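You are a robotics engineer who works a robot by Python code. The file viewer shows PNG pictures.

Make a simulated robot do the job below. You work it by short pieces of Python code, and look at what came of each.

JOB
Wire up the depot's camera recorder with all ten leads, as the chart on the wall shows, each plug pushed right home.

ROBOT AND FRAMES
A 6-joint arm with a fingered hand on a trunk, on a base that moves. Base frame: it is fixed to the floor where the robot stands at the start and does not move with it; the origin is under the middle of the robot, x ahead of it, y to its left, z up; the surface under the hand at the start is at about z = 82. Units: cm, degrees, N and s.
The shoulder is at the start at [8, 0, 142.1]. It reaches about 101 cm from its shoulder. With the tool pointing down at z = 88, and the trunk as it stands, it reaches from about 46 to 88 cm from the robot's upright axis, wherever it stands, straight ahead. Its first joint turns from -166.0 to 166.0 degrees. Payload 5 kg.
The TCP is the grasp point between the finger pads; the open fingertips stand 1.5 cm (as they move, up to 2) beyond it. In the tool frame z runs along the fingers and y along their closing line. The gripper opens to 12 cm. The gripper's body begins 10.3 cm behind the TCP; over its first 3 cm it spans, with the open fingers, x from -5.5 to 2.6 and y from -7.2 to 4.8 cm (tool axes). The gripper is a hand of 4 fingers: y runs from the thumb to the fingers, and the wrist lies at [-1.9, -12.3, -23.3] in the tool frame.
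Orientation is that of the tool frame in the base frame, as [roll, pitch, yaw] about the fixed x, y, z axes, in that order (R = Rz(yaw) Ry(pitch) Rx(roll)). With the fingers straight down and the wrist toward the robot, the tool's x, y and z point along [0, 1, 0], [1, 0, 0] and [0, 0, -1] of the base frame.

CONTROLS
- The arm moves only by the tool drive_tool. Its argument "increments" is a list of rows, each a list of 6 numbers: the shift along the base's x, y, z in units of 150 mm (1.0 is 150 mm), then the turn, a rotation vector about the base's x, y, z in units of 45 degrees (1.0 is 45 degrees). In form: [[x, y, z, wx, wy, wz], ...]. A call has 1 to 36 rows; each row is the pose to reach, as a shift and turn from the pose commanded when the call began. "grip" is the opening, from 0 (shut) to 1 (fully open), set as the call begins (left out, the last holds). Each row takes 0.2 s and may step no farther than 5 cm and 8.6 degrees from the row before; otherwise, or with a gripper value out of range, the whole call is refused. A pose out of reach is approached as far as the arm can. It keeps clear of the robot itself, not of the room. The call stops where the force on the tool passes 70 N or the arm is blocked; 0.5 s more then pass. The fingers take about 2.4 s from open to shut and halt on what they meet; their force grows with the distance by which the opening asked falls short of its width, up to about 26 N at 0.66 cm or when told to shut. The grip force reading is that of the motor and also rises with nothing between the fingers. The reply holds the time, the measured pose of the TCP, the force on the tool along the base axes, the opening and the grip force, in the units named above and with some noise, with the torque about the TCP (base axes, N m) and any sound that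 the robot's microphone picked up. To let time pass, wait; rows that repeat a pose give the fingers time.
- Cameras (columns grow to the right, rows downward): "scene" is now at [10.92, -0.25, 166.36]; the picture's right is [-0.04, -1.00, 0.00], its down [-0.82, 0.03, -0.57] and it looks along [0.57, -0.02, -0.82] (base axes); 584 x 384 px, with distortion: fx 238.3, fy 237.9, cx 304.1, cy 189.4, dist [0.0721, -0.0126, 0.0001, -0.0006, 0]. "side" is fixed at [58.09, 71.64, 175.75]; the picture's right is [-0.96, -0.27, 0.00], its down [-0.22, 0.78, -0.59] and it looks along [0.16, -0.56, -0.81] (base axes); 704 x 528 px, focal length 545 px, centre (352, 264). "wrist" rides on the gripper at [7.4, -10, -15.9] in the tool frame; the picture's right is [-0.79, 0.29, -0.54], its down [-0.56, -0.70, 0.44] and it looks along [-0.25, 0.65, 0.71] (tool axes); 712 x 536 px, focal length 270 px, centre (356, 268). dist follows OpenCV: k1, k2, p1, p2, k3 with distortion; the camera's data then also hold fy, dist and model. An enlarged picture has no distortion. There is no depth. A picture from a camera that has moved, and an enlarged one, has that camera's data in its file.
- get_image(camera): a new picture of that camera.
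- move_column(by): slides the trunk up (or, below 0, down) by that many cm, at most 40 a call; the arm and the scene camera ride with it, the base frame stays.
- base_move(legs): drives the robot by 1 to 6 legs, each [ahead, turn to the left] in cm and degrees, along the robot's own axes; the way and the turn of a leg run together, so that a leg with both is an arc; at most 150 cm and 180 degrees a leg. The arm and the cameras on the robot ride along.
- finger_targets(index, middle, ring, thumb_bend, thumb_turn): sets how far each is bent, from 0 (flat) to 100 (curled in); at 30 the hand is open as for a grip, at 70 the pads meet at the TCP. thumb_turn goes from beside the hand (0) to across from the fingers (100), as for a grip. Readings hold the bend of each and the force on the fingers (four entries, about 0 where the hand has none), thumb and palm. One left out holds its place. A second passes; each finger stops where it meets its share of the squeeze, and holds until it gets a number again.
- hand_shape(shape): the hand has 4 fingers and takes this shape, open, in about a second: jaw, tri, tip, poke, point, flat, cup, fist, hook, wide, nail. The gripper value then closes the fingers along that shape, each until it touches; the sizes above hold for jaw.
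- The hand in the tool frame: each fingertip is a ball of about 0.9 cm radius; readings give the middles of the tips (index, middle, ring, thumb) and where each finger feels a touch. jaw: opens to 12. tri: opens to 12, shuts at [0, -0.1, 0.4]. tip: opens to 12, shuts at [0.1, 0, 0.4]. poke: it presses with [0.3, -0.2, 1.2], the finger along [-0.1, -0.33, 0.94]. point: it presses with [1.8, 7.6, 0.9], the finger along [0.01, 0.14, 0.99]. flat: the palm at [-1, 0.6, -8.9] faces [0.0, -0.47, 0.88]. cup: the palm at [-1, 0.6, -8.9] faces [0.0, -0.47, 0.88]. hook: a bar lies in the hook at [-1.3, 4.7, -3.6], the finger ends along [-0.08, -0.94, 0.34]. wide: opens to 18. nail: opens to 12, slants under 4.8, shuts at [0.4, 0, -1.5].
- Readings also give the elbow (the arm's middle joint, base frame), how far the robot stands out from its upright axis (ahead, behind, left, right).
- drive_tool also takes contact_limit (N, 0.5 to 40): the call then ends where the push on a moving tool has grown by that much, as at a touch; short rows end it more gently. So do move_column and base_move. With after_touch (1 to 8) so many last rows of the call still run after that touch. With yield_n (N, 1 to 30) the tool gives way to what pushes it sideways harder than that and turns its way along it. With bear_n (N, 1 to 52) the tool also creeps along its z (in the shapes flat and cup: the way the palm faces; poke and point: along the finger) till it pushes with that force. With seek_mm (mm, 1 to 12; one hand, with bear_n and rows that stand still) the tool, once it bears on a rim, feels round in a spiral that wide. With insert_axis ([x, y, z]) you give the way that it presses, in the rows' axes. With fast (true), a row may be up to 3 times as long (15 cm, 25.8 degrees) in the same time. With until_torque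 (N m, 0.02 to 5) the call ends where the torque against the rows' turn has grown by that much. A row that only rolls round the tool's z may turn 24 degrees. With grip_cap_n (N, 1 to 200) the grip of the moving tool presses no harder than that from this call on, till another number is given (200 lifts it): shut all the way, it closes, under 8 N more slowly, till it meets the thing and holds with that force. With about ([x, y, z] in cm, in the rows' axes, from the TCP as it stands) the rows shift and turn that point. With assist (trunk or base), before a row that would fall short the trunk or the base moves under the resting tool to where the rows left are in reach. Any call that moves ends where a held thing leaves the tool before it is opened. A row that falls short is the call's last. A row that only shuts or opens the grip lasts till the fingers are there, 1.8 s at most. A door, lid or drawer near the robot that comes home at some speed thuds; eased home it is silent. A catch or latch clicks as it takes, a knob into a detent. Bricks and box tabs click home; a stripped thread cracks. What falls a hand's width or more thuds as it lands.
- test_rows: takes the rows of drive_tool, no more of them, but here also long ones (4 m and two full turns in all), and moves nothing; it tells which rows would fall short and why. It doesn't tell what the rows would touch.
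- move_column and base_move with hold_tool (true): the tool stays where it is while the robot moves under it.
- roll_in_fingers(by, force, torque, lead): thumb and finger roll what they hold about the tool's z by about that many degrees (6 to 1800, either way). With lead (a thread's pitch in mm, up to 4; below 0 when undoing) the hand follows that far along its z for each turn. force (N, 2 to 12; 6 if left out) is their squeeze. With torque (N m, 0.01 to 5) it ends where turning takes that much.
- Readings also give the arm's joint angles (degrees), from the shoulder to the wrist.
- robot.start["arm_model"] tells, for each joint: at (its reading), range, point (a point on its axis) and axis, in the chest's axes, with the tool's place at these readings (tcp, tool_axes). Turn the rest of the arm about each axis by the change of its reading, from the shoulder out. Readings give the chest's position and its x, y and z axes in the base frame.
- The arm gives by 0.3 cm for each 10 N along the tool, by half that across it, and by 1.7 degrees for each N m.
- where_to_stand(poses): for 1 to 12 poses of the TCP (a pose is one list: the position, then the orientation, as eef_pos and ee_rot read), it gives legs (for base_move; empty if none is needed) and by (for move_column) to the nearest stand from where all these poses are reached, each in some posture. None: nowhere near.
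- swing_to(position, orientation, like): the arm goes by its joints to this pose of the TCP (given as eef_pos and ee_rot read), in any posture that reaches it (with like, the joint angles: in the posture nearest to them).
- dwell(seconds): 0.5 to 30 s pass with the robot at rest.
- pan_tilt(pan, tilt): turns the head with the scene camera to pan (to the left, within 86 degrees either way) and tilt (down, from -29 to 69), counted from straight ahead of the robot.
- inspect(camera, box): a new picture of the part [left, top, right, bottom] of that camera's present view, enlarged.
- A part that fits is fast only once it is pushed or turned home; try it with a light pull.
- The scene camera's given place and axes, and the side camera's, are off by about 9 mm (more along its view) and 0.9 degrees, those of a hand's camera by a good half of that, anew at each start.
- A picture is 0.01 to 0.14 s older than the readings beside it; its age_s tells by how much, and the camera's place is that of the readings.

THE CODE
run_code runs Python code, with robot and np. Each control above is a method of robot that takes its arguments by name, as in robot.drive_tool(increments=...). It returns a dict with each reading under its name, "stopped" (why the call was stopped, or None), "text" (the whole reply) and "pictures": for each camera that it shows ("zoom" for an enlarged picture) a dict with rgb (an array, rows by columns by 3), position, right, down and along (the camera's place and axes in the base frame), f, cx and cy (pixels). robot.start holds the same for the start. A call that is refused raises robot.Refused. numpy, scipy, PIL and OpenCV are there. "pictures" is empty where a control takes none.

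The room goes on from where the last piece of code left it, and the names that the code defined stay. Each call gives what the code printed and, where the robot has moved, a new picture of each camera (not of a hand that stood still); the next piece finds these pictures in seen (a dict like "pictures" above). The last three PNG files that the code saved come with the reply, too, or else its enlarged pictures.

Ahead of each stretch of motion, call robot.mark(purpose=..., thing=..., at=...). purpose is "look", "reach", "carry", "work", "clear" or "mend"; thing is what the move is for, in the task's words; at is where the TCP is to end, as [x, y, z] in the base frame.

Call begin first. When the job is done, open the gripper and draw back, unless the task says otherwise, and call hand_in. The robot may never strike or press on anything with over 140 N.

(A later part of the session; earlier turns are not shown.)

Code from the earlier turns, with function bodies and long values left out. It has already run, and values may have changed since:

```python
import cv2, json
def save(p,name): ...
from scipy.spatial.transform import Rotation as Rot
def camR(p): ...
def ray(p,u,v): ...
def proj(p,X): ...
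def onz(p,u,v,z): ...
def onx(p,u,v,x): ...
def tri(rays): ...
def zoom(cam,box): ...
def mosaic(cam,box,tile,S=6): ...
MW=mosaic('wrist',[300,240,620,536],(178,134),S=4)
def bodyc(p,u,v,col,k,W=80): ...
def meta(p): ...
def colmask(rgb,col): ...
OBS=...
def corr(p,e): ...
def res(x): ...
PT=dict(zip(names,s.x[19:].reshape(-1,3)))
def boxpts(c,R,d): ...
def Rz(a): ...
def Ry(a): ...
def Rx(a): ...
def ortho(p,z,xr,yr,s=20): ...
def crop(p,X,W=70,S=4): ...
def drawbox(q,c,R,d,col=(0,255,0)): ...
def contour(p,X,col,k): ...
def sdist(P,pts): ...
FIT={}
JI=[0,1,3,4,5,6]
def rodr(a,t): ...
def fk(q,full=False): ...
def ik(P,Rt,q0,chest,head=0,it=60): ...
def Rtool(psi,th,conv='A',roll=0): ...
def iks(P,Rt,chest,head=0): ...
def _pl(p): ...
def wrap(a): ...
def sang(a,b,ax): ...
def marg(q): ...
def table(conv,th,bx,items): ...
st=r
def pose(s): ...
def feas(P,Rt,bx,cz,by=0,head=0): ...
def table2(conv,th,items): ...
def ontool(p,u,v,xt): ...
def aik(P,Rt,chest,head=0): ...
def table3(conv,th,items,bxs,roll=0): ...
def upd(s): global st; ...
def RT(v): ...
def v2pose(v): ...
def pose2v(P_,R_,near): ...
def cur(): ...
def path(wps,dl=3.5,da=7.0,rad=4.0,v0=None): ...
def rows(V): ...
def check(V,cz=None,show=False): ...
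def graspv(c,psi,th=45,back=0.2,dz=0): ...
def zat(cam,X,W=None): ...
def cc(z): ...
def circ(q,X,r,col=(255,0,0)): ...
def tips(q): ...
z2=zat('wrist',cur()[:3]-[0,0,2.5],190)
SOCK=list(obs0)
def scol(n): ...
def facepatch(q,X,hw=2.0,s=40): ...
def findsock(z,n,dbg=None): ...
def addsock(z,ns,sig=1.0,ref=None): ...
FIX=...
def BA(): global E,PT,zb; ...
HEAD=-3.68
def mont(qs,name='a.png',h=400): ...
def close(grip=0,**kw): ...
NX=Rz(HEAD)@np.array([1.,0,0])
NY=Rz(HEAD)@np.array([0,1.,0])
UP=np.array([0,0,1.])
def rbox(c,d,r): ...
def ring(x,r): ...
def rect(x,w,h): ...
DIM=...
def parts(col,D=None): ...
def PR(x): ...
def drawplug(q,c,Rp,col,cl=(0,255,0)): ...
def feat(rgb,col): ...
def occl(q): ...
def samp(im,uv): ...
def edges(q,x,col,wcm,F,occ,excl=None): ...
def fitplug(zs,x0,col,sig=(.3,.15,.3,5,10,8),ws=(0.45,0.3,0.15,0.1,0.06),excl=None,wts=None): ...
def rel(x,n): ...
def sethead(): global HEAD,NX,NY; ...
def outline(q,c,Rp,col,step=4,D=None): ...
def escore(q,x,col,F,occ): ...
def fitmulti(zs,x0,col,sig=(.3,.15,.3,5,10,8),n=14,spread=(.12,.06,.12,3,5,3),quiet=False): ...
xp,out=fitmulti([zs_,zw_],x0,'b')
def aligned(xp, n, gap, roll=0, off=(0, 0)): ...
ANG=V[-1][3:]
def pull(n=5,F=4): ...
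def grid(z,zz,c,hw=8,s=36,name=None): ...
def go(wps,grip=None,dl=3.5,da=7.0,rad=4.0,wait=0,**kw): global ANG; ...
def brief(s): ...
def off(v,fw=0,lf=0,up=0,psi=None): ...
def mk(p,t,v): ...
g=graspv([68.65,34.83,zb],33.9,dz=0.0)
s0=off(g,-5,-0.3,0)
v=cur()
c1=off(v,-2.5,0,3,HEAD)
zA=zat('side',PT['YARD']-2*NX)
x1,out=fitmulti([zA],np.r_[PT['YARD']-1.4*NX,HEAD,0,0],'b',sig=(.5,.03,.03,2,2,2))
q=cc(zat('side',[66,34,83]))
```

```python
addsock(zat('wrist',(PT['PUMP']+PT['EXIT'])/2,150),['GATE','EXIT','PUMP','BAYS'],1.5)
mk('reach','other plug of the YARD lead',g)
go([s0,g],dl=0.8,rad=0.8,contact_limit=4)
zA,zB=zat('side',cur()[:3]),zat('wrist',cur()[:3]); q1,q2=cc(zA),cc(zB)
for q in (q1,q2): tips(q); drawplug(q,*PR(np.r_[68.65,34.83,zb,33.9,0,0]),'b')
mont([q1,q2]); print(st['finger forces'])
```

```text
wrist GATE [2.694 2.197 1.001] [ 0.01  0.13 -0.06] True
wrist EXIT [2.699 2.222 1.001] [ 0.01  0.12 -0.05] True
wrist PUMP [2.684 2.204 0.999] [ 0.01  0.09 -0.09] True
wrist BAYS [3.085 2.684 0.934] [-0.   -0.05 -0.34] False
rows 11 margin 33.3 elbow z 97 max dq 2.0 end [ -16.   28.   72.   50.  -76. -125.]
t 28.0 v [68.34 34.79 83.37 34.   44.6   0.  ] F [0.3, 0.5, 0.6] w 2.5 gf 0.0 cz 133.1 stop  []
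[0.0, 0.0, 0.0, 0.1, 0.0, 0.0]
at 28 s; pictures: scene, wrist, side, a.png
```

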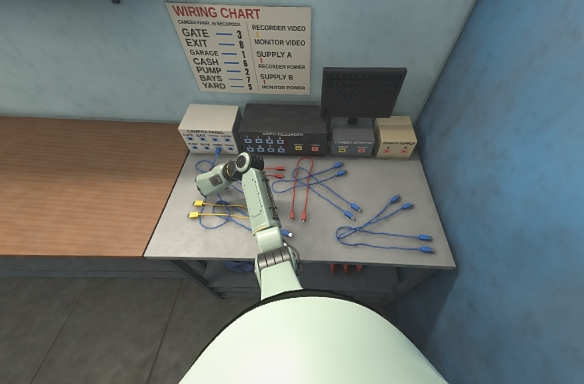

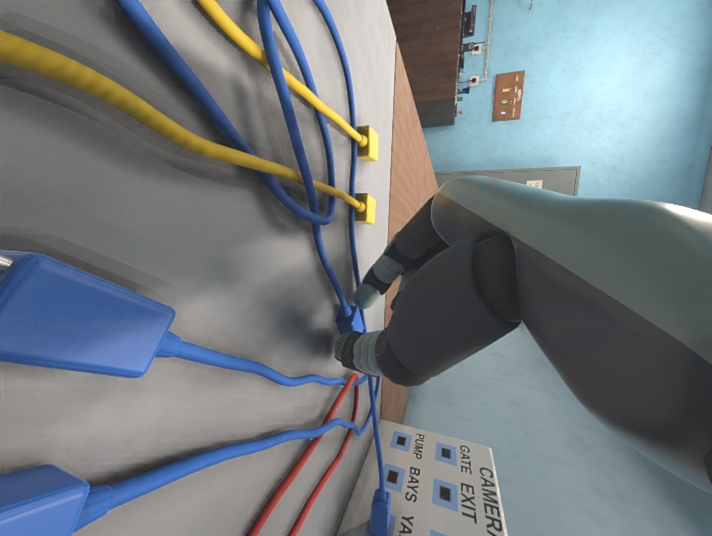

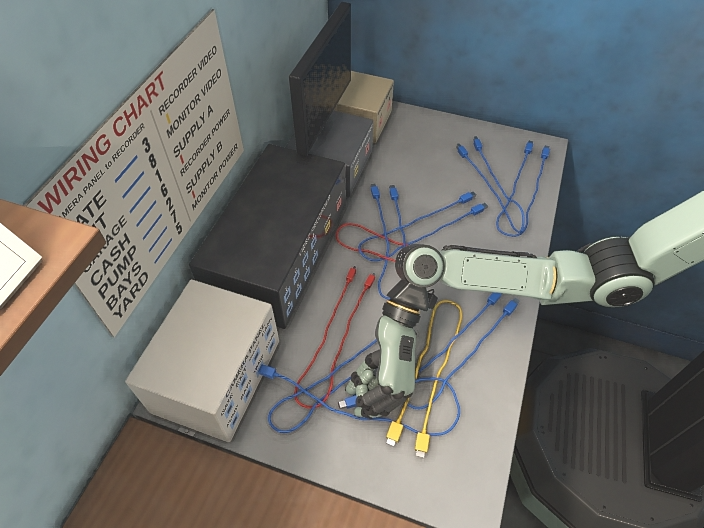

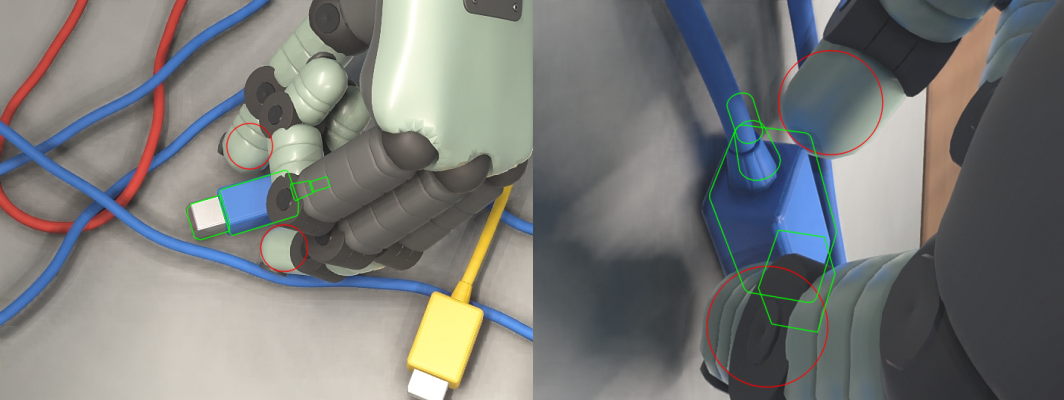

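```python
BA(); sethead()
def close(tgt=None,grip=0,**kw):
    r_=rows([tgt])[0] if tgt is not None else [0]*6
    s=upd(robot.drive_tool(increments=[r_,r_] if tgt is not None else [r_],grip=grip,**kw)); brief(s); print(s['finger forces'],s['fingertips'][0],s['fingertips'][3]); return s
close(g)
def prev(n,th=45,gap=1.3):
    return np.r_[PT[n]-(gap+1.6+DIM[scol(n)]['nl'])*NX+0.2*UP,HEAD,th,0]
def look(n,x0=None,cams_=('side','wrist'),**kw):
    global xp,ZZ
    v=cur(); col=scol(n)
    if x0 is None: x0=np.r_[off(v,0.22,0.05,-0.2)[:3],v[3],v[4]-45,0]
    ZZ=[zat(c,x0[:3]+(1.5 if c!='wrist' else 0.3)*PR(x0)[1][:,0]) for c in cams_]
    xp,out=fitmulti(ZZ,x0,col,sig=(.3,.2,.3,5,8,6),**kw); mont(out,h=360); rel(xp,n); print('in hand',(Rz(v[3]).T@(xp[:3]-v[:3])).round(2),(xp[3:]-[v[3],v[4]-45,v[5]]).round(1))
pre=prev('5'); mk('carry','blue lead plug to recorder 5',pre); v=cur()
go([off(v,0.5,-1.5,4.5),off(pre,-3,0,1),pre],dl=2.5,rad=3)
look('5')
```

```text
[[-0.261 -1.292 -1.326  0.721 -0.419 -0.566]
 [-0.169 -0.173  0.424  0.493 -0.082 -0.089]
 [-0.211  0.526  0.196  0.259  0.597  0.199]] zb 82.94515347508404 rms 0.6098924552052483
bad [('wrist', 'Ya', array([-3. , -1.2])), ('wrist', 'SPARE', array([-1.8,  2.9])), ('wrist', 'CASH', array([-2.1,  3.6]))]
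PUMP [86.71  44.603 85.706] [-0.021 -0.129 -0.011]
YARD [86.1   34.626 85.707] [-0.054 -0.144 -0.011]
5 [85.309 21.223 85.704] [-0.111 -0.163 -0.006]
8 [84.508  8.015 85.704] [-0.163 -0.184 -0.006]
RP [83.664 -6.339 87.156] [-0.224 -0.204  0.004]
B [ 81.397 -43.286  86.709] [-0.378 -0.254  0.013]
B2b [65.816 38.132 82.912] [-0.07  -0.058 -0.008]
HEAD -3.4403505962633893
t 28.9 v [68.3  34.65 83.21 33.94 45.3   0.14] F [-0.7, -1.2, 1.5] w 0.9 gf 18.5 cz 133.11 stop  []
[2.1, 0.0, 0.1, 0.0, 2.1, 0.0] [0.13, 1.51, 0.44] [0.02, -1.71, 0.39]
rows 11 margin 36.5 elbow z 98 max dq 5.0 end [-10.  30.  73.  33. -57. -98.]
t 31.5 v [81.21 21.62 85.87 -3.34 45.1  -0.14] F [-0.9, 0.2, -1.1] w 0.88 gf 26.4 cz 133.1 stop  []
plug [ 81.43  21.38  85.69   1.19   2.49 -11.78] sd [0.01 0.01 0.01 0.6  0.63 1.49] [23, 46] scores [55, 55, 55, 55, 55]
5 tip rel [-1.11  0.15  0.11] body front rel [-2.49  0.04  0.05] ang [  4.6   2.5 -11.8]
in hand [ 0.24 -0.23 -0.18] [  4.5   2.4 -11.6]
at 32 s; pictures: scene, wrist, side, a.png
```

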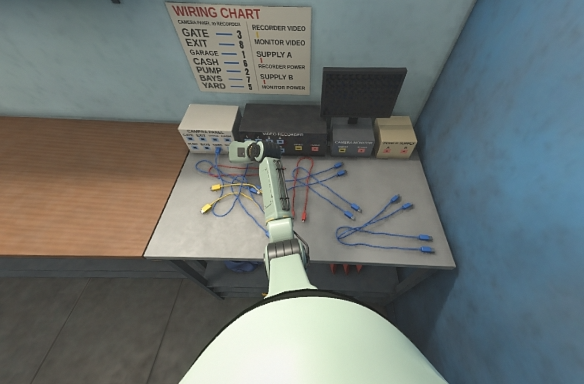

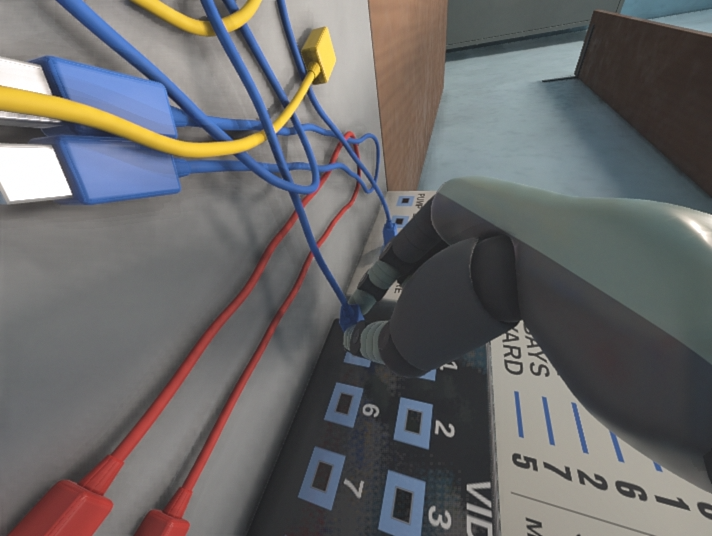

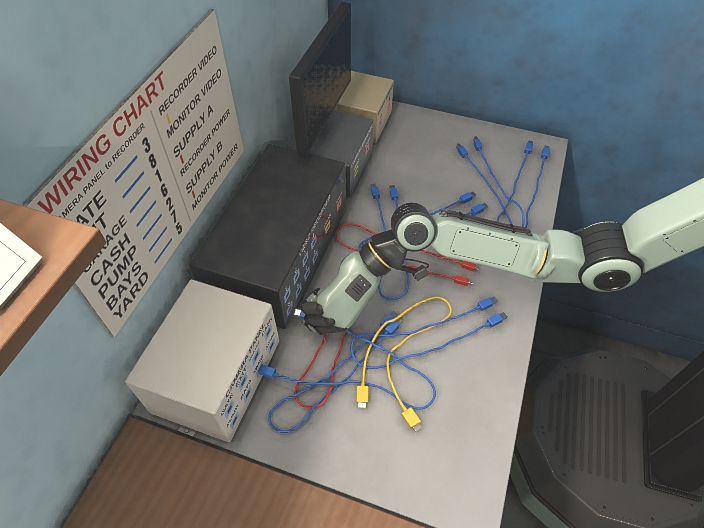

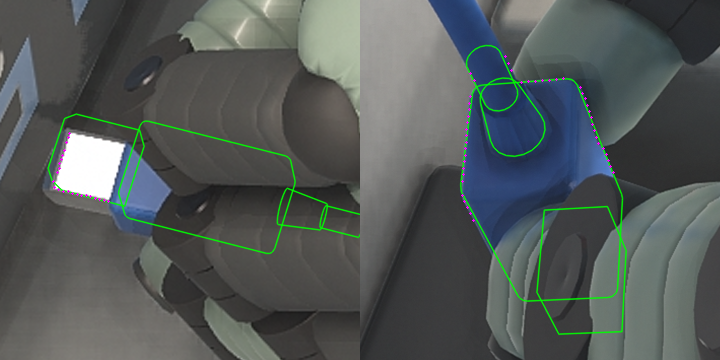

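```python
def outline(q,c,Rp,col,step=4,D=None):
    Ps=parts(col); D=DIM[col]; UV=[proj(q,c+p@Rp.T) for p in Ps]; out=[]; cam=Rp.T@(q['position']-c)
    def seg(k,a,b,ctr=None):
        ua,ub=proj(q,c+np.array([a,b])@Rp.T); e=ub-ua; L=np.linalg.norm(e); m=int(L/step)
        if m<1: return
        n=np.array([e[1],-e[0]])/L
        if ctr is not None: n*=np.sign(n@(ua-ctr))
        for t in (np.arange(m)+0.5)/m: out.append((k,*(np.array(a)+t*(np.array(b)-a)),*(ua+t*e),*n))
    for k,(p,uv) in enumerate(zip(Ps,UV)):
        h=cv2.convexHull(uv.astype(np.float32),returnPoints=False)[:,0]; ctr=uv[h].mean(0)
        for i,j in zip(h,np.roll(h,-1)):
            if np.linalg.norm(uv[i]-uv[j])>=step: seg(k,p[i],p[j],ctr)
    o=np.array(out); keep=np.ones(len(o),bool)
    for k,uv in enumerate(UV):
        ins=(sdist(uv,o[:,4:6])-0.5<1.5)&(o[:,0]!=k)
        if k==3 and cam[0]<1.4: ins&=o[:,0]!=0
        keep&=~ins
    keep&=~((o[:,0]==2)&(o[:,1]<Ps[2][:,0].min()+0.02))
    keep&=~((o[:,0]==3)&(o[:,1]<1.42))
    o=o[keep]; out=[]
    if col!='r':
        t=1.4+D['nl']-0.2; w,h=D['nw']/2,D['nh']/2
        if abs(cam[1])>w+0.1*abs(cam[2]) and cam[2]>0: s=np.sign(cam[1]); seg(3,[1.45,s*w,h],[t,s*w,h])
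        if cam[0]*0.1+cam[2]*0.2>0.5: seg(3,[t,-w,h],[t,w,h])
        if out: e=np.array(out); o=np.vstack([o,e[sdist(UV[0],e[:,4:6])>2]])
    return o
DARK=np.log(3*20+15)
v=cur(); x0=np.r_[off(v,0.22,0.05,-0.2)[:3],v[3],0,0]
xp,out=fitmulti(ZZ,x0,'b',sig=(.3,.2,.3,5,8,8),n=24,spread=(.12,.12,.15,4,5,6)); rel(xp,'5'); print('in hand',(Rz(v[3]).T@(xp[:3]-v[:3])).round(2),st['fingertips'],st['touch'])
mont(out,h=500)
addsock(zat('wrist',(PT['6']+PT['3'])/2,220),['6','7','2','3'],1.5); addsock(ZZ[0],['1','2','5','6'])
```

```text
plug [ 81.52  21.49  85.59   3.3   -0.66 -10.31] sd [0.01 0.01 0.02 0.59 0.71 0.96] [87, 45] scores [127, 127, 127, 127, 127]
5 tip rel [-1.04  0.37 -0.15] body front rel [-2.41  0.21 -0.13] ang [  6.7  -0.7 -10.3]
in hand [ 0.32 -0.11 -0.28] [[0.27, 1.41, 0.5], [-1.09, -0.32, -6.97], [-3.35, -0.64, -7.7], [-0.34, -1.45, 0.29]] [[0.23, 0.82, 0.54], None, None, [-0.17, -0.65, 0.25]]
wrist 6 [2.748 2.248 1.001] [-0.01 -0.09 -0.09] True
wrist 7 [2.746 2.232 1.001] [-0.   -0.06 -0.08] True
wrist 2 [2.769 2.302 1.002] [-0.   -0.07 -0.09] True
wrist 3 [2.512 2.316 0.99 ] [ 0.01  0.09 -0.13] True
side 1 [2.782 2.323 1.004] [0.   0.01 0.  ] True
side 2 [2.76  2.313 1.008] [ 0.    0.03 -0.  ] True
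side 5 [2.772 2.301 1.004] [0.   0.04 0.03] True
side 6 [2.76  2.334 1.007] [0.   0.02 0.02] True
at 32 s; pictures: a.png
```

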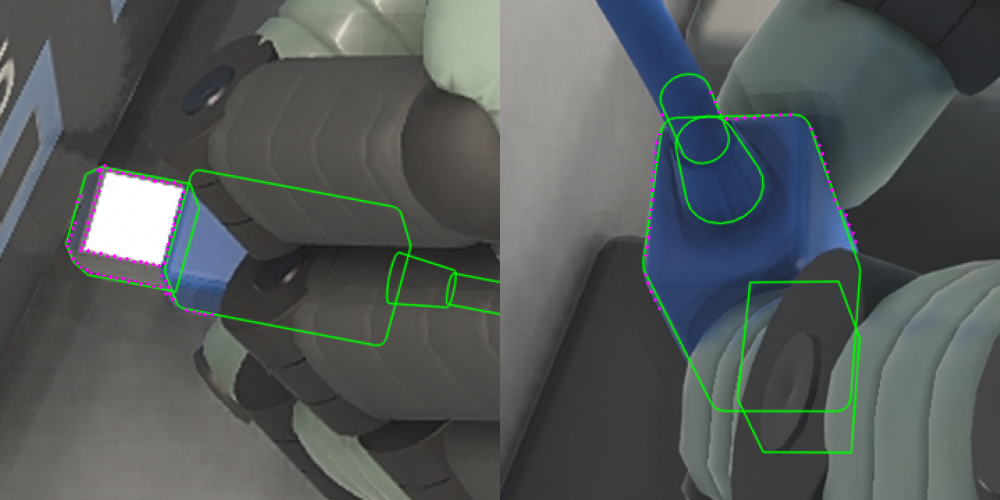

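```python
OBS=[o for i,o in enumerate(OBS) if not(o[0]=='wrist' and o[2]=='3')]
def addsock(z,ns,sig=1.0):
    got=[]
    for n in ns:
        if not facepatch(cc(z),PT[n],1.55)[2]: continue
        r_=findsock(z,n)
        if r_ is None: continue
        ok=r_[3]>0.993 and 2.62<r_[1]<2.87 and 2.13<r_[2]<2.42 and np.abs(r_[4]).max()<0.6
        if ok: OBS.append((z['cam'],meta(z),n,*r_[0],sig)); got.append((n,round(r_[4]@NY,2),round(r_[4][2],2)))
    print(z['cam'],got); return got
BA(); sethead()
xp,out=fitmulti(ZZ,xp,'b',sig=(.3,.2,.3,5,8,8),n=6); rel(xp,'5')
def push(n,roll=0,off_=(0,0),lim=8):
    global ANG,HOME
    nl=DIM[scol(n)]['nl']; a=aligned(xp,n,nl+0.45,roll,off_); b=aligned(xp,n,0.35,roll,off_); HOME=aligned(xp,n,0,roll,off_)
    mk('work','push plug home in '+n,HOME); v=cur()
    k=int(max(2,np.abs((a-v)[3:]).max()/3.5+1))
    V=np.vstack([np.linspace(v,a,k+1)[1:],np.linspace(a,b,6)[1:]])
    assert check(V); upd(robot.drive_tool(increments=rows(V),contact_limit=lim)); ANG=V[-1][3:]; brief(st)
    d=Rz(HEAD).T@(cur()-HOME)[:3]; print('to home',d.round(2)); return d[0]>-nl+0.3
def press(F=24,n=7,**kw):
    upd(robot.drive_tool(increments=[[0]*6]*n,bear_n=F,insert_axis=list(NX),**kw)); brief(st); print('to home',(Rz(HEAD).T@(cur()-HOME)[:3]).round(2),st['finger forces']); return 'heard' in st['text']
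def plugin(n,**kw):
    if push(n,**kw):
        if press():
            robot.mark(purpose='work',thing='light pull on plug in '+n,at=st['eef_pos']); pull(5,3); return True
    return False
ok=plugin('5'); print(ok)
mont([zat('side',cur()[:3]+NX),zat('wrist',cur()[:3]+NX)],h=300)
```

```text
[[-0.102 -1.156 -1.426  0.76  -0.463 -0.493]
 [-0.25  -0.29   0.319  0.44  -0.025 -0.05 ]
 [-0.213  0.499  0.145  0.225  0.595  0.253]] zb 82.8905168917315 rms 0.6153978108793654
bad [('wrist', 'Ya', array([-3. , -1.3])), ('wrist', 'SPARE', array([-1.9,  3.2])), ('wrist', 'CASH', array([-2.3,  3.8]))]
PUMP [86.752 44.588 85.686] [ 0.042 -0.014 -0.02 ]
YARD [86.129 34.597 85.685] [ 0.029 -0.028 -0.022]
5 [85.347 21.162 85.613] [ 0.037 -0.061 -0.091]
8 [84.524  7.93  85.614] [ 0.016 -0.085 -0.089]
RP [83.648 -6.44  87.09 ] [-0.016 -0.1   -0.067]
B [ 81.327 -43.419  86.63 ] [-0.07  -0.133 -0.079]
B2b [65.815 38.131 82.873] [-0.001 -0.001 -0.039]
HEAD -3.505907700073428
plug [ 81.52  21.49  85.6    3.14   0.09 -10.78] sd [0.01 0.01 0.02 0.56 0.68 0.92] [88, 44] scores [128, 128, 128, 128, 128]
5 tip rel [-1.08  0.42 -0.01] body front rel [-2.45  0.26 -0.01] ang [  6.6   0.1 -10.8]
rows 9 margin 59.6 elbow z 99 max dq 2.0 end [ -9.  31.  68.  40. -48. -96.]
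t 34.0 v [ 83.02  21.42  86.05 -10.35  43.63  10.6 ] F [-6.2, -0.2, 0.4] w 0.88 gf 26.3 cz 133.11 stop  []
to home [-0.64  0.02  0.14]
t 35.8 v [ 83.92  21.21  86.01 -10.14  43.19  10.45] F [-22.9, -0.7, 2.4] w 0.95 gf 25.8 cz 133.14 stop  ['mean force: [-15.44, -0.28, 1.65]', 'heard: snap']
to home [ 0.28 -0.13  0.1 ] [28.3, 0.1, 0.0, 0.0, 30.8, 0.1]
t 37.0 v [ 83.39  21.25  85.94 -10.42  43.83  10.57] F [4.0, 0.1, -1.5] w 0.9 gf 25.5 cz 133.14 stop  ['mean force: [-2.31, 0.65, -0.56]']
pull adv [-0.54  0.01 -0.07]
True
at 37 s; pictures: scene, wrist, side, a.png
```

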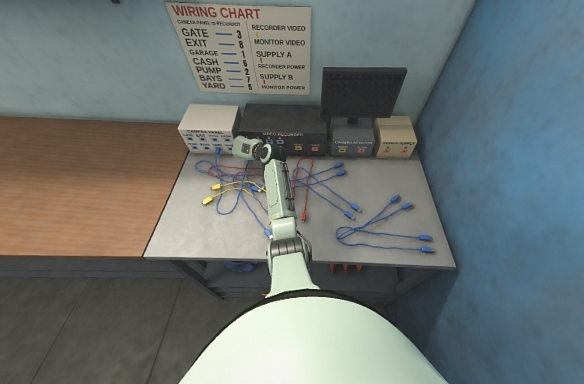

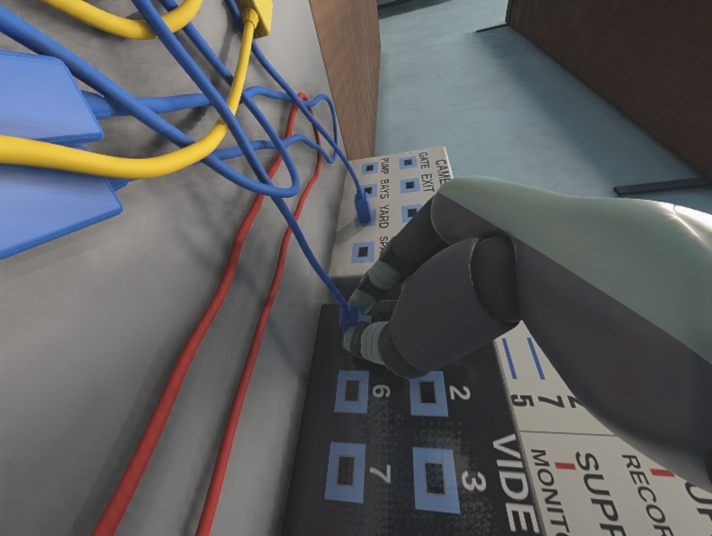

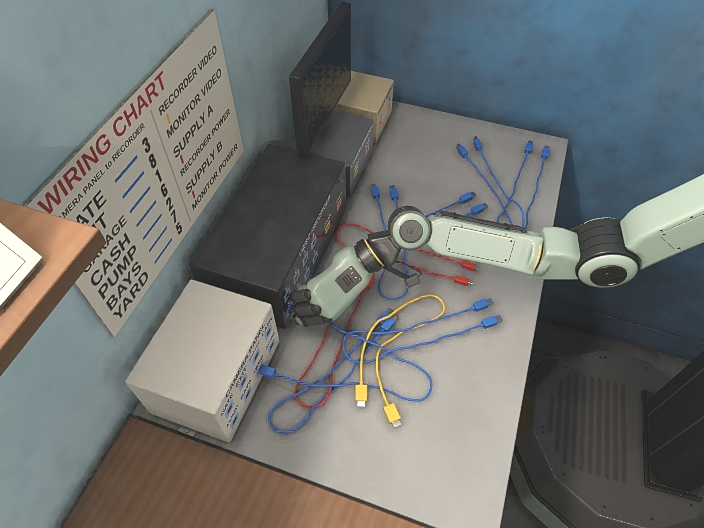

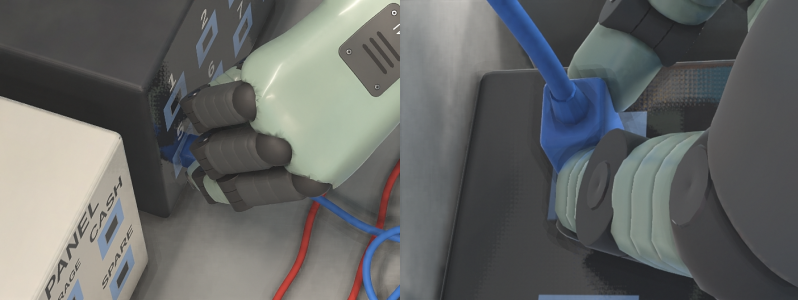

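```python
z=zoom('side',[315,275,515,435]); z['cam']='side'; save(z,'a.png')
z2_=zoom('side',[340,295,440,375]); z2_['cam']='side'; save(z2_,'b.png')
```

```text
at 37 s; pictures: a.png, b.png
```

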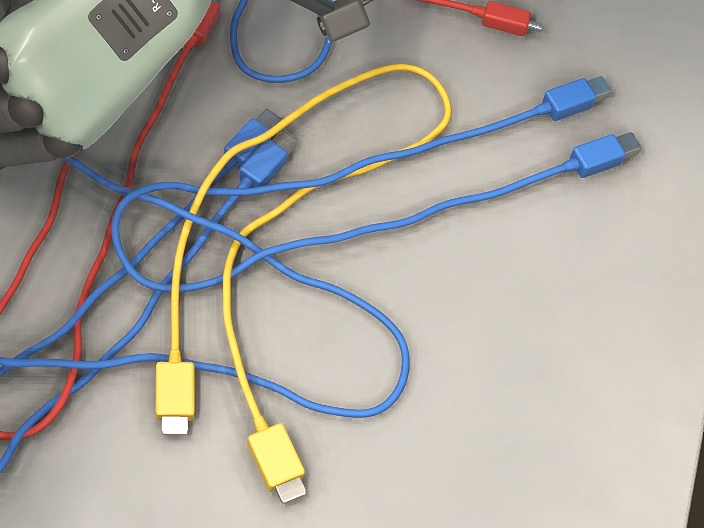

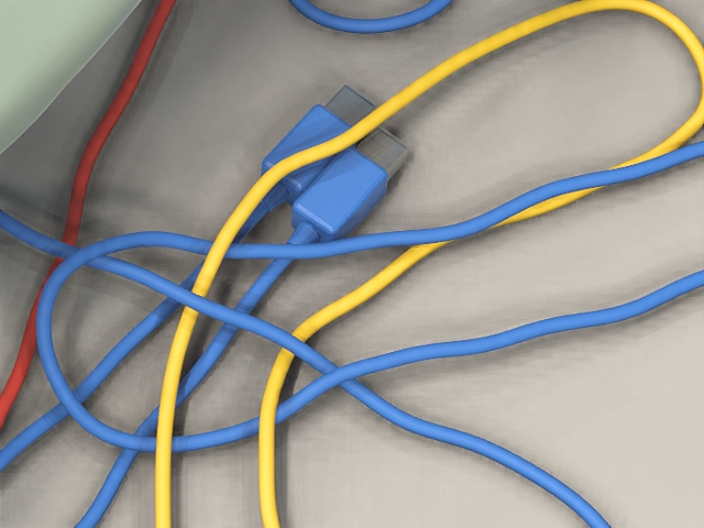

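```python
def onDesk(n,x0,col,cams_=('side','scene'),sig=(.8,.8,.05,12,3,5),spread=(.3,.2,0,4,0,0),nn=14):
    zs=[zat(c,np.array(x0[:3])) for c in cams_]
    x,out=fitmulti(zs,x0,col,sig=sig,spread=spread,n=nn); FIT[n]=x; return x,out
ZD=zb-0.65; outs=[]
for n in ('R2a','R2b'):
    x,out=onDesk(n,np.r_[PT[n][:2],ZD+0.6,FIT[n][3],0,0],'r',('side',)); outs+=out
mont(outs,h=260)
def czr(v,bx=0,m=3):
    ok=[]
    for cz in range(106,157):
        Q=aik(*v2pose(v),np.array([bx,0,cz]))
        if Q and marg(Q[0])>m and Q[0][2]>14:
            el=fk(Q[0],True)[2][2]+[bx,0,cz]
            if el[2]>93 or el[0]<22: ok.append(cz)
    return (min(ok),max(ok)) if ok else None
for th in (20,25,30):
    print(th,[(n,czr(graspv(FIT[n],FIT[n][3],dz=dz)*[1,1,1,0,0,0]+[0,0,0,FIT[n][3]-180,-th,0])) for n in('R2a','R2b') for dz in (0,6)],[(n,ro,czr(np.r_[PT[n]-1.4*NX,HEAD-180,-th,ro])) for n in('MP','B') for ro in(0,15,-15)])
for th in (40,45):
    print('B',th,[(n,d,czr(np.r_[FIT[n][:2],83.3,FIT[n][3]-360+d,th,0])) for n in('R2a','R2b') for d in (0,10,20)])
```

```text
plug [ 54.29   3.33  82.85 177.66  -0.09  -7.58] sd [ 0.01  0.04  0.05  1.34  1.78 13.32] [132] scores [128, 128, 128, 128, 128]
plug [ 53.48  -0.86  82.85 173.73  -1.73  -5.79] sd [ 0.01  0.04  0.05  2.12  2.69 14.09] [122] scores [128, 127, 127, 127, 127]
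20 [('R2a', (142, 153)), ('R2a', (148, 156)), ('R2b', (143, 154)), ('R2b', (149, 156))] [('MP', 0, (116, 145)), ('MP', 15, (119, 142)), ('MP', -15, (111, 146)), ('B', 0, (106, 136)), ('B', 15, (114, 136)), ('B', -15, (106, 131))]
25 [('R2a', (142, 150)), ('R2a', (148, 156)), ('R2b', (143, 151)), ('R2b', (149, 156))] [('MP', 0, (119, 147)), ('MP', 15, (121, 144)), ('MP', -15, (115, 148)), ('B', 0, (111, 139)), ('B', 15, (117, 138)), ('B', -15, (106, 135))]
30 [('R2a', (142, 147)), ('R2a', (148, 153)), ('R2b', (143, 148)), ('R2b', (149, 154))] [('MP', 0, (121, 149)), ('MP', 15, (123, 146)), ('MP', -15, (119, 150)), ('B', 0, (115, 141)), ('B', 15, (119, 140)), ('B', -15, (108, 138))]
B 40 [('R2a', 0, None), ('R2a', 10, (146, 146)), ('R2a', 20, (146, 149)), ('R2b', 0, (146, 146)), ('R2b', 10, (147, 148)), ('R2b', 20, (147, 150))]
B 45 [('R2a', 0, None), ('R2a', 10, None), ('R2a', 20, (145, 145)), ('R2b', 0, None), ('R2b', 10, None), ('R2b', 20, (146, 147))]
at 37 s; pictures: a.png
```

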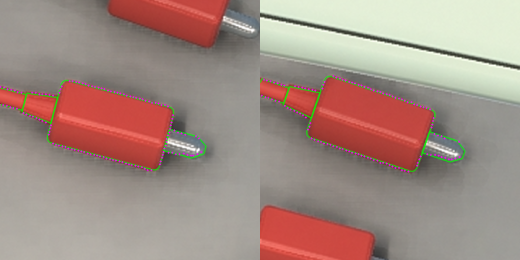

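```python
def hd(v): return v[3]+(180 if v[4]<0 else 0)
def off(v,fw=0,lf=0,up=0,psi=None):
    return np.array(v)+np.r_[Rz(hd(v) if psi is None else psi)@[fw,lf,up],0,0,0]
def gv(x,th=45,back=0.2,h=0.9,turn=0):
    p=np.array(x[:3])-back*Rz(x[3])[:,0]
    return np.array([p[0],p[1],ZD+h,wrap(x[3])+turn-(180 if th<0 else 0),th,0])
g=gv(FIT['R2b'],-25); print(g)
v=cur(); c1=off(v,-3,0,2.5,HEAD)
v0=c1.copy(); v0[2]+=14
wp=[np.r_[66,8,96,-8,15,0],off(g,-1,0,4.5),off(g,0,0,2.2)]
check(path(wp,v0=v0),147.1)
mk('clear','plug in recorder 5',c1); go([c1],grip=0.19,wait=2,dl=2)
mk('reach','red lead plug for monitor POWER',wp[-1]); upd(robot.move_column(by=14)); brief(st)
go(wp)
zA=zat('side',PT['5']-2*NX); x1,o1=fitmulti([zA],np.r_[PT['5']-1.4*NX,HEAD,0,0],'b',sig=(.5,.03,.03,2,2,2)); rel(x1,'5')
x,out=onDesk('R2b',FIT['R2b']*[1,1,1,1,0,0],'r',('wrist',),sig=(.3,.3,.05,5,2,3),spread=(.1,.1,0,2,0,0)); mont(o1+out,h=300)
```

```text
[ 53.681  -0.885  83.141  -6.266 -25.      0.   ]
rows 14 margin 4.9 elbow z 111 max dq 9.0 end [  14.   32.   50.   35. -108.  -86.]
rows 6 margin 61.7 elbow z 99 max dq 4.0 end [ -9.  27.  79.  36. -53. -89.]
t 40.3 v [ 80.25  21.56  88.43 -10.32  43.83  10.57] F [0.1, -0.7, -0.1] w 2.46 gf 0.0 cz 133.07 stop  []
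t 42.6 v [ 80.34  21.48 102.31 -10.33  43.73  10.59] F [0.1, 0.3, 0.1] w 2.46 gf 0.1 cz 146.96 stop  []
rows 14 margin 4.6 elbow z 111 max dq 9.0 end [  14.   32.   51.   35. -109.  -86.]
t 45.8 v [ 53.33  -0.89  85.4   -6.13 -24.9    0.27] F [0.4, -0.1, -0.8] w 2.46 gf 0.1 cz 146.96 stop  []
plug [83.89 21.23 85.63 -1.84  0.96  8.99] sd [0.02 0.02 0.04 1.07 1.91 4.33] [122] scores [109, 109, 108, 108, 108]
5 tip rel [1.32 0.05 0.06] body front rel [-0.06  0.01  0.04] ang [1.7 1.  9. ]
plug [ 53.65  -0.9   82.85 173.72  -0.33   0.73] sd [0.01 0.05 0.05 1.35 1.55 3.04] [41] scores [38, 38, 38, 38, 38]
at 46 s; pictures: scene, wrist, side, a.png
```

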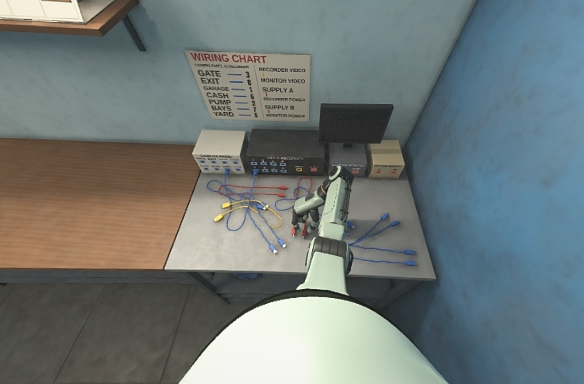

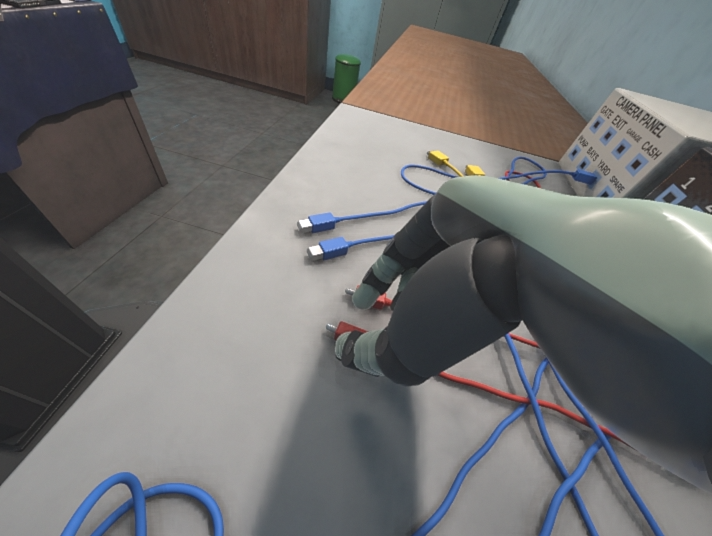

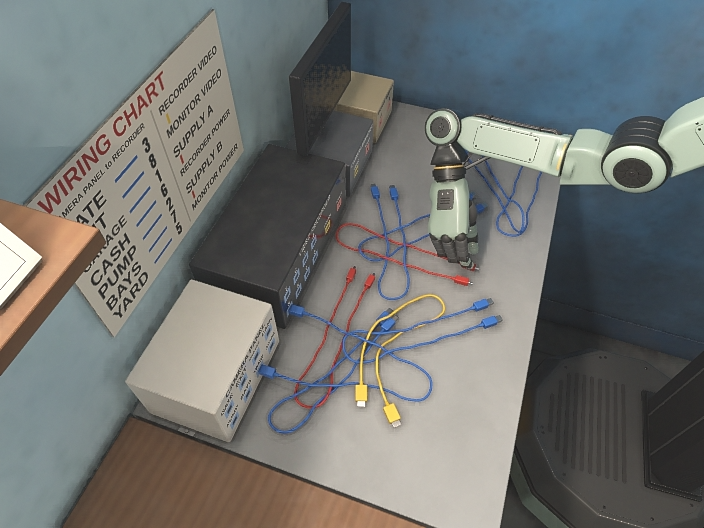

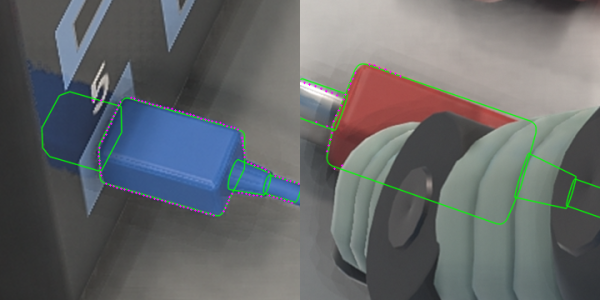

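```python
addsock(zat('wrist',(PT['EXIT']+PT['SPARE'])/2,130),SOCK[:8],1.5)
addsock(zat('scene',PT['3'],110),SOCK[:18]); addsock(zat('scene',PT['MP'],110),SOCK[16:])
g=gv(np.r_[53.6,-0.88,0,173.7],-25,h=0.87); mk('reach','red lead plug for monitor POWER',g)
go([g],dl=1.0,contact_limit=3)
close()
def predict():
    P_,R_=pose(st); T=np.array(st['fingertips']); ti,tt=P_+R_@T[0],P_+R_@T[3]
    y=(ti-tt)/np.linalg.norm(ti-tt)*(1 if GR['th']>0 else -1); a=R_@GR['a']; a=a-y*(a@y); a/=np.linalg.norm(a); z=np.cross(a,y)
    c=(ti+tt)/2+GR['back']*a-GR['h']*z; e=Rot.from_matrix(np.array([a,y,z]).T).as_euler('ZYX',degrees=True)
    return np.r_[c,e[0],-e[1],e[2]]
def grasped(x,col):
    global GR
    v=cur(); P_,R_=pose(st); a=Rz(hd(v))[:,0]
    GR=dict(th=v[4],a=R_.T@a,back=float((np.array(x[:3])-v[:3])@a),h=v[2]-(ZD+DIM[col]['H']/2),col=col); print(GR,predict())
grasped(np.r_[53.6,-0.88,0],'r')
q1,q2=cc(zat('scene',cur()[:3])),cc(zat('wrist',cur()[:3]))
for q in (q1,q2): tips(q); drawplug(q,*PR(predict()),'r')
mont([q1,q2],h=330)
```

```text
wrist [('EXIT', np.float64(-0.36), np.float64(-0.18)), ('GARAGE', np.float64(-0.34), np.float64(-0.17)), ('CASH', np.float64(-0.34), np.float64(-0.16)), ('PUMP', np.float64(-0.4), np.float64(-0.16))]
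scene [('GARAGE', np.float64(-0.05), np.float64(0.08)), ('CASH', np.float64(-0.08), np.float64(0.09)), ('SPARE', np.float64(-0.1), np.float64(0.09)), ('4', np.float64(0.08), np.float64(0.02))]
scene [('MP', np.float64(0.03), np.float64(0.14)), ('A', np.float64(0.07), np.float64(0.13)), ('B', np.float64(0.09), np.float64(0.08))]
rows 5 margin 6.5 elbow z 114 max dq 3.0 end [  14.   34.   43.   34. -104.  -89.]
t 47.4 v [ 53.97  -1.05  83.37  -6.43 -25.2   -0.36] F [-0.7, 0.5, 2.4] w 2.48 gf 0.0 cz 147.03 stop  []
t 49.1 v [ 53.95  -1.04  83.36  -6.43 -25.1   -0.36] F [-0.5, -0.4, 2.6] w 0.56 gf 25.4 cz 147.03 stop  ['mean force: [0.02, -0.91, 2.93]']
[24.6, 0.0, 0.1, 0.0, 27.0, 0.0] [0.39, 1.23, 0.51] [0.11, -1.25, 0.34]
{'th': np.float64(-25.10053637129359), 'a': array([ 0.906, -0.   ,  0.424]), 'back': 0.36322119061715924, 'h': np.float64(0.5216810389384534), 'col': 'r'} [  53.43    -1.053   82.941 -178.951    0.153    1.165]
at 49 s; pictures: scene, wrist, side, a.png
```

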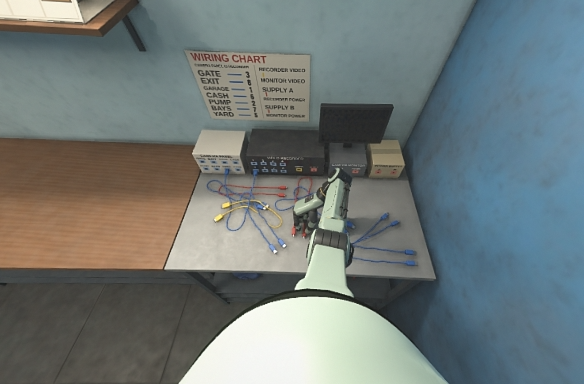

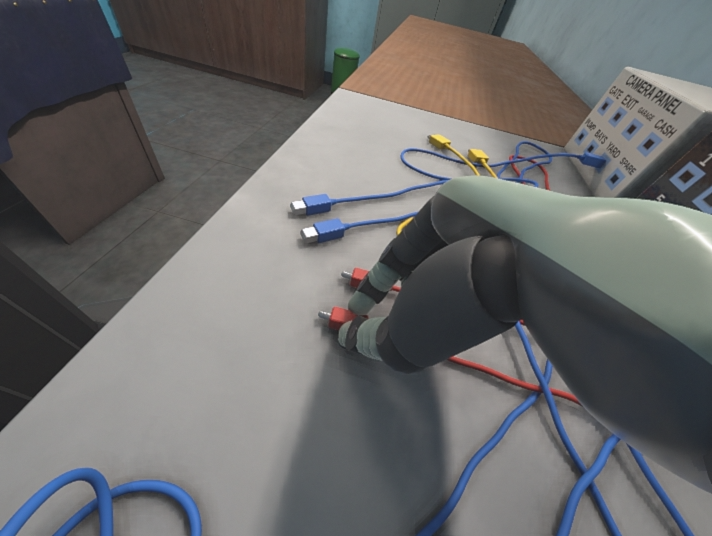

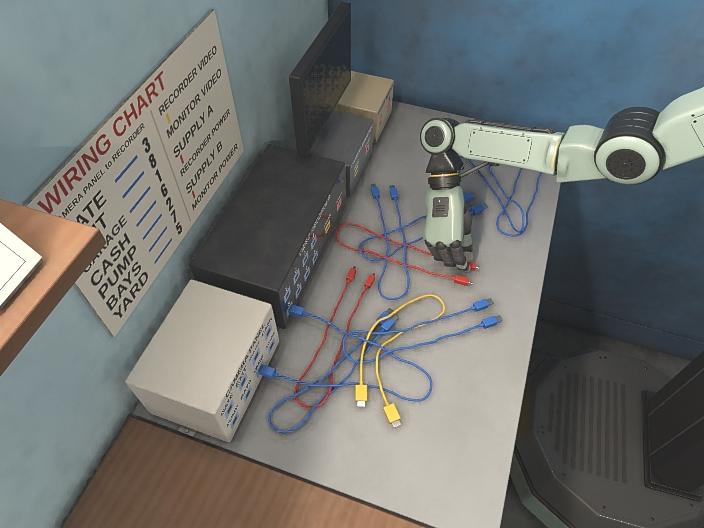

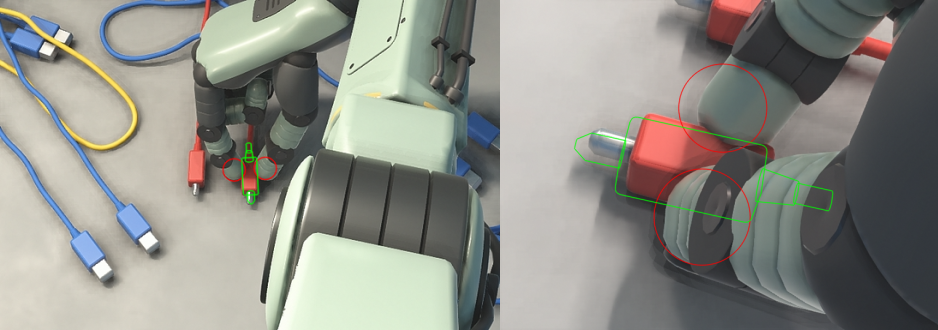

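```python
BA(); sethead(); ZD=zb-0.65
ZZ=[zat('scene',cur()[:3]),zat('wrist',cur()[:3])]
xp,out=fitmulti(ZZ,predict(),'r',sig=(.4,.2,.3,5,6,8),n=20,spread=(.2,.1,.15,3,3,5)); mont(out,h=400)
P_,R_=pose(st); T=np.array(st['fingertips']); mid=P_+R_@(T[0]+T[3])/2; print(PR(xp)[1].T@(xp[:3]-mid),mid,st['touch'])
```

```text
[[ 0.056 -1.11  -1.563  0.778 -0.478 -0.512]
 [-0.218 -0.304  0.146  0.438 -0.085 -0.041]
 [-0.364  0.512  0.008  0.309  0.618  0.246]] zb 82.69842624412743 rms 0.6408934602077482
bad [('wrist', 'Ya', array([-2.2, -1. ])), ('wrist', 'SPARE', array([-1.5,  3.2])), ('wrist', 'CASH', array([-2.6,  3.5])), ('wrist', 'fix', array([ 2.1, -0.3])), ('side', 'fix', array([ 2.2, -0.4]))]
PUMP [86.883 44.617 85.531] [ 0.132  0.028 -0.154]
YARD [86.267 34.586 85.531] [ 0.138 -0.011 -0.154]
5 [85.486 21.109 85.456] [ 0.139 -0.053 -0.157]
8 [84.663  7.842 85.459] [ 0.139 -0.088 -0.156]
RP [83.801 -6.579 86.943] [ 0.153 -0.14  -0.146]
B [ 81.481 -43.658  86.5  ] [ 0.154 -0.239 -0.13 ]
B2b [65.88  38.143 82.678] [ 0.065  0.012 -0.195]
HEAD -3.478668919007893
plug [  53.5    -1.13   83.1  -181.97    0.14   11.73] sd [0.01 0.02 0.03 0.61 1.24 2.39] [37, 69] scores [96, 95, 95, 95, 95]
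[ 0.294  0.027 -0.379] [53.795 -1.036 83.461] [[0.19, 0.72, 0.5], None, None, [0.0, -0.73, 0.58]]
at 49 s; pictures: a.png
```

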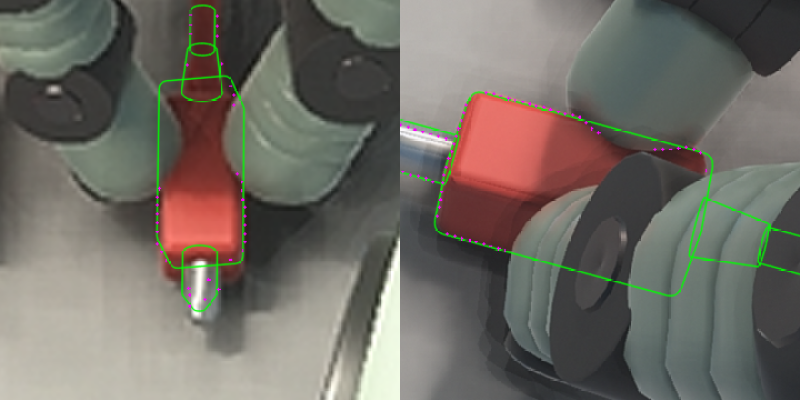

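```python
GR['h']=0.38; GR['back']=0.3
def prev(n,gap=1.3):
    # tool pose that should leave the held plug square before socket n
    x=predict(); P_,R_=pose(st); c,Rp=PR(x); cd=PT[n]-(1.4+gap+DIM[scol(n)]['nl'])*NX
    Rd=Rz(HEAD)@(Rx(x[5]) if scol(n)=='r' else np.eye(3)); dR=Rd@Rp.T
    return pose2v(cd+dR@(P_-c),dR@R_,np.array([HEAD-(180 if GR['th']<0 else 0),GR['th'],0]))
pre=prev('MP',1.5); print(pre)
v=cur()
wp=[np.r_[54.5,-1.5,88.5,-12,-25,0],np.r_[61,-11,97,-85,-25,0],np.r_[71,-24,92,-165,-25,0],off(pre,-2.5,0,0.8),pre]
check(path(wp,dl=3,rad=4),show=False)
mk('carry','red lead plug to monitor POWER',pre); go(wp,dl=3)
def look(n,cams_=('side','wrist'),**kw):
    global xp,ZZ
    x0=predict(); x0[3]=wrap(x0[3]); col=scol(n)
    ZZ=[zat(c,x0[:3]+(1.5 if c!='wrist' else 0.3)*PR(x0)[1][:,0]) for c in cams_]
    xp,out=fitmulti(ZZ,x0,col,sig=(.3,.2,.25,4,8,5),**kw); mont(out,h=360); rel(xp,n); print('vs predicted',(Rz(x0[3]).T@(xp-x0)[:3]).round(2),(xp-x0)[3:].round(1))
look('MP',('side','scene','wrist'))
```

```text
[  78.293  -25.85    86.699 -190.959  -24.949   -0.342]
rows 30 margin 5.6 elbow z 108 max dq 13.0 end [ 11.  42.  34. -44. -60. 116.]
rows 30 margin 5.6 elbow z 108 max dq 13.0 end [ 11.  42.  34. -44. -60. 116.]
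t 55.9 v [  78.41  -25.67   86.32 -190.97  -24.9    -0.27] F [-0.1, 0.7, 0.3] w 0.49 gf 12.1 cz 147.03 stop  []
plug [ 79.09 -25.31  86.53 -11.39   5.87   1.87] sd [0.01 0.03 0.04 1.24 1.38 2.89] [50, 1, 72] scores [104, 104, 93, 91, 87]
MP tip rel [-1.23  0.27  0.35] body front rel [-2.16  0.4   0.26] ang [-7.9  5.9  1.9]
vs predicted [0.17 0.38 0.46] [-6.6  6.   1.5]
at 56 s; pictures: scene, wrist, side, a.png
```

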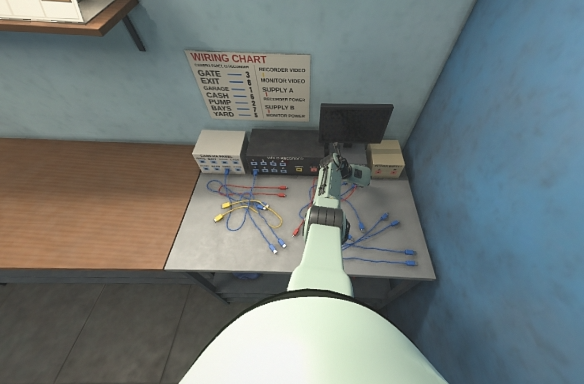

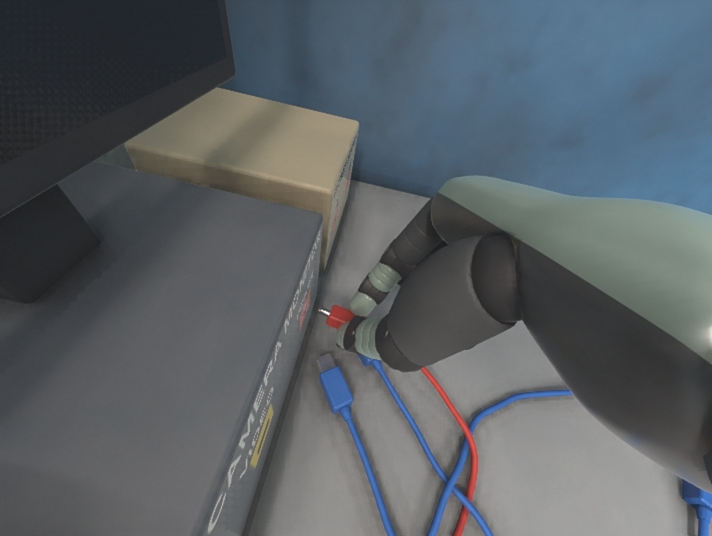

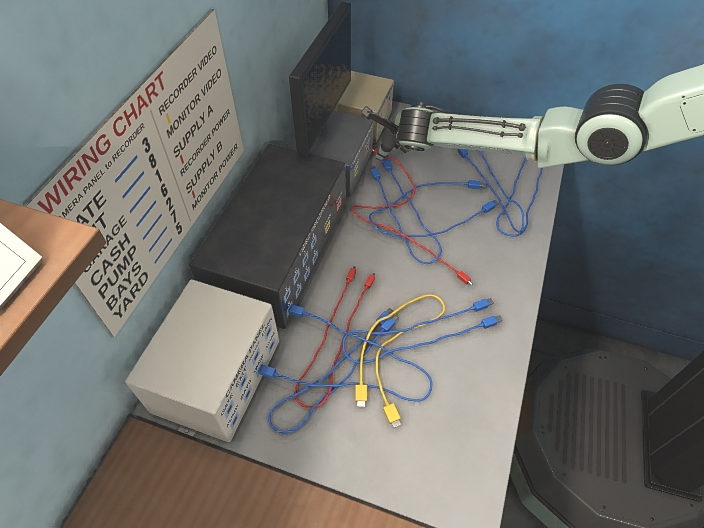

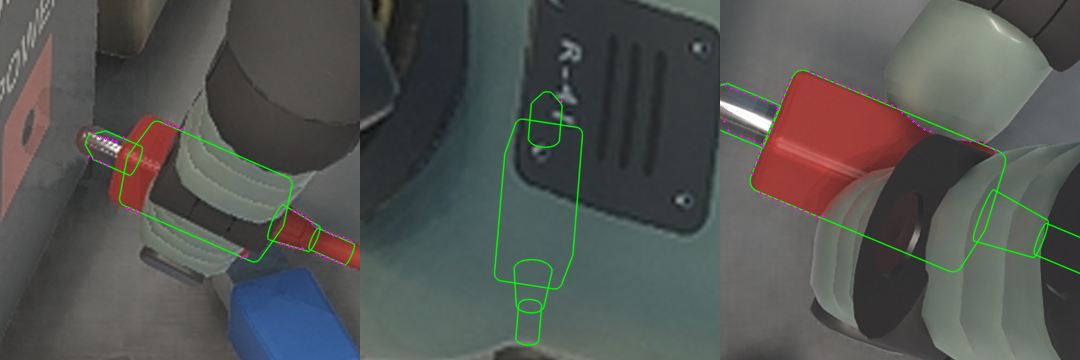

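```python
P0_,R0_=pose(robot.start); MW['cam']='wrist'; qs=[]
for i,W in zip(range(4),(60,60,60,90)):
    X=P0_+R0_@np.array(robot.start['fingertips'][i]); q=crop(cc(MW),X,W,150/W); circ(q,X,0.8); circ(q,X,0.03); qs.append(q); print(i,proj(cc(MW),X)[0])
X=FIX[0][2]; q=crop(cc(dict(z2,cam='wrist')),X,75,2); circ(q,X,0.8); circ(q,X,0.03); qs.append(q); print(proj(cc(z2),X)[0])
mont(qs,h=300)
zMV=zat('wrist',(PT['MV']+PT['MP'])/2,220); q=cc(zMV)
for n in ('MV','MP','A','B'): circ(q,PT[n],0.08,(0,255,0))
save(q,'b.png')
q0=np.array(st['joint angles'])[JI]; p_,R_=fk(q0); C=np.array(st['chest axes']).T; print('fk-eef',C@p_+st['chest position']-pose(st)[0],np.degrees(Rot.from_matrix(C@R_@pose(st)[1].T).as_rotvec()))
```

```text
0 [289.806  52.012]
1 [361.094 106.396]
2 [446.387 150.996]
3 [112.233 710.033]
[500.167 196.098]
fk-eef [ 0.036 -0.155  0.105] [-0.066 -0.106  0.108]
at 56 s; pictures: a.png, b.png
```

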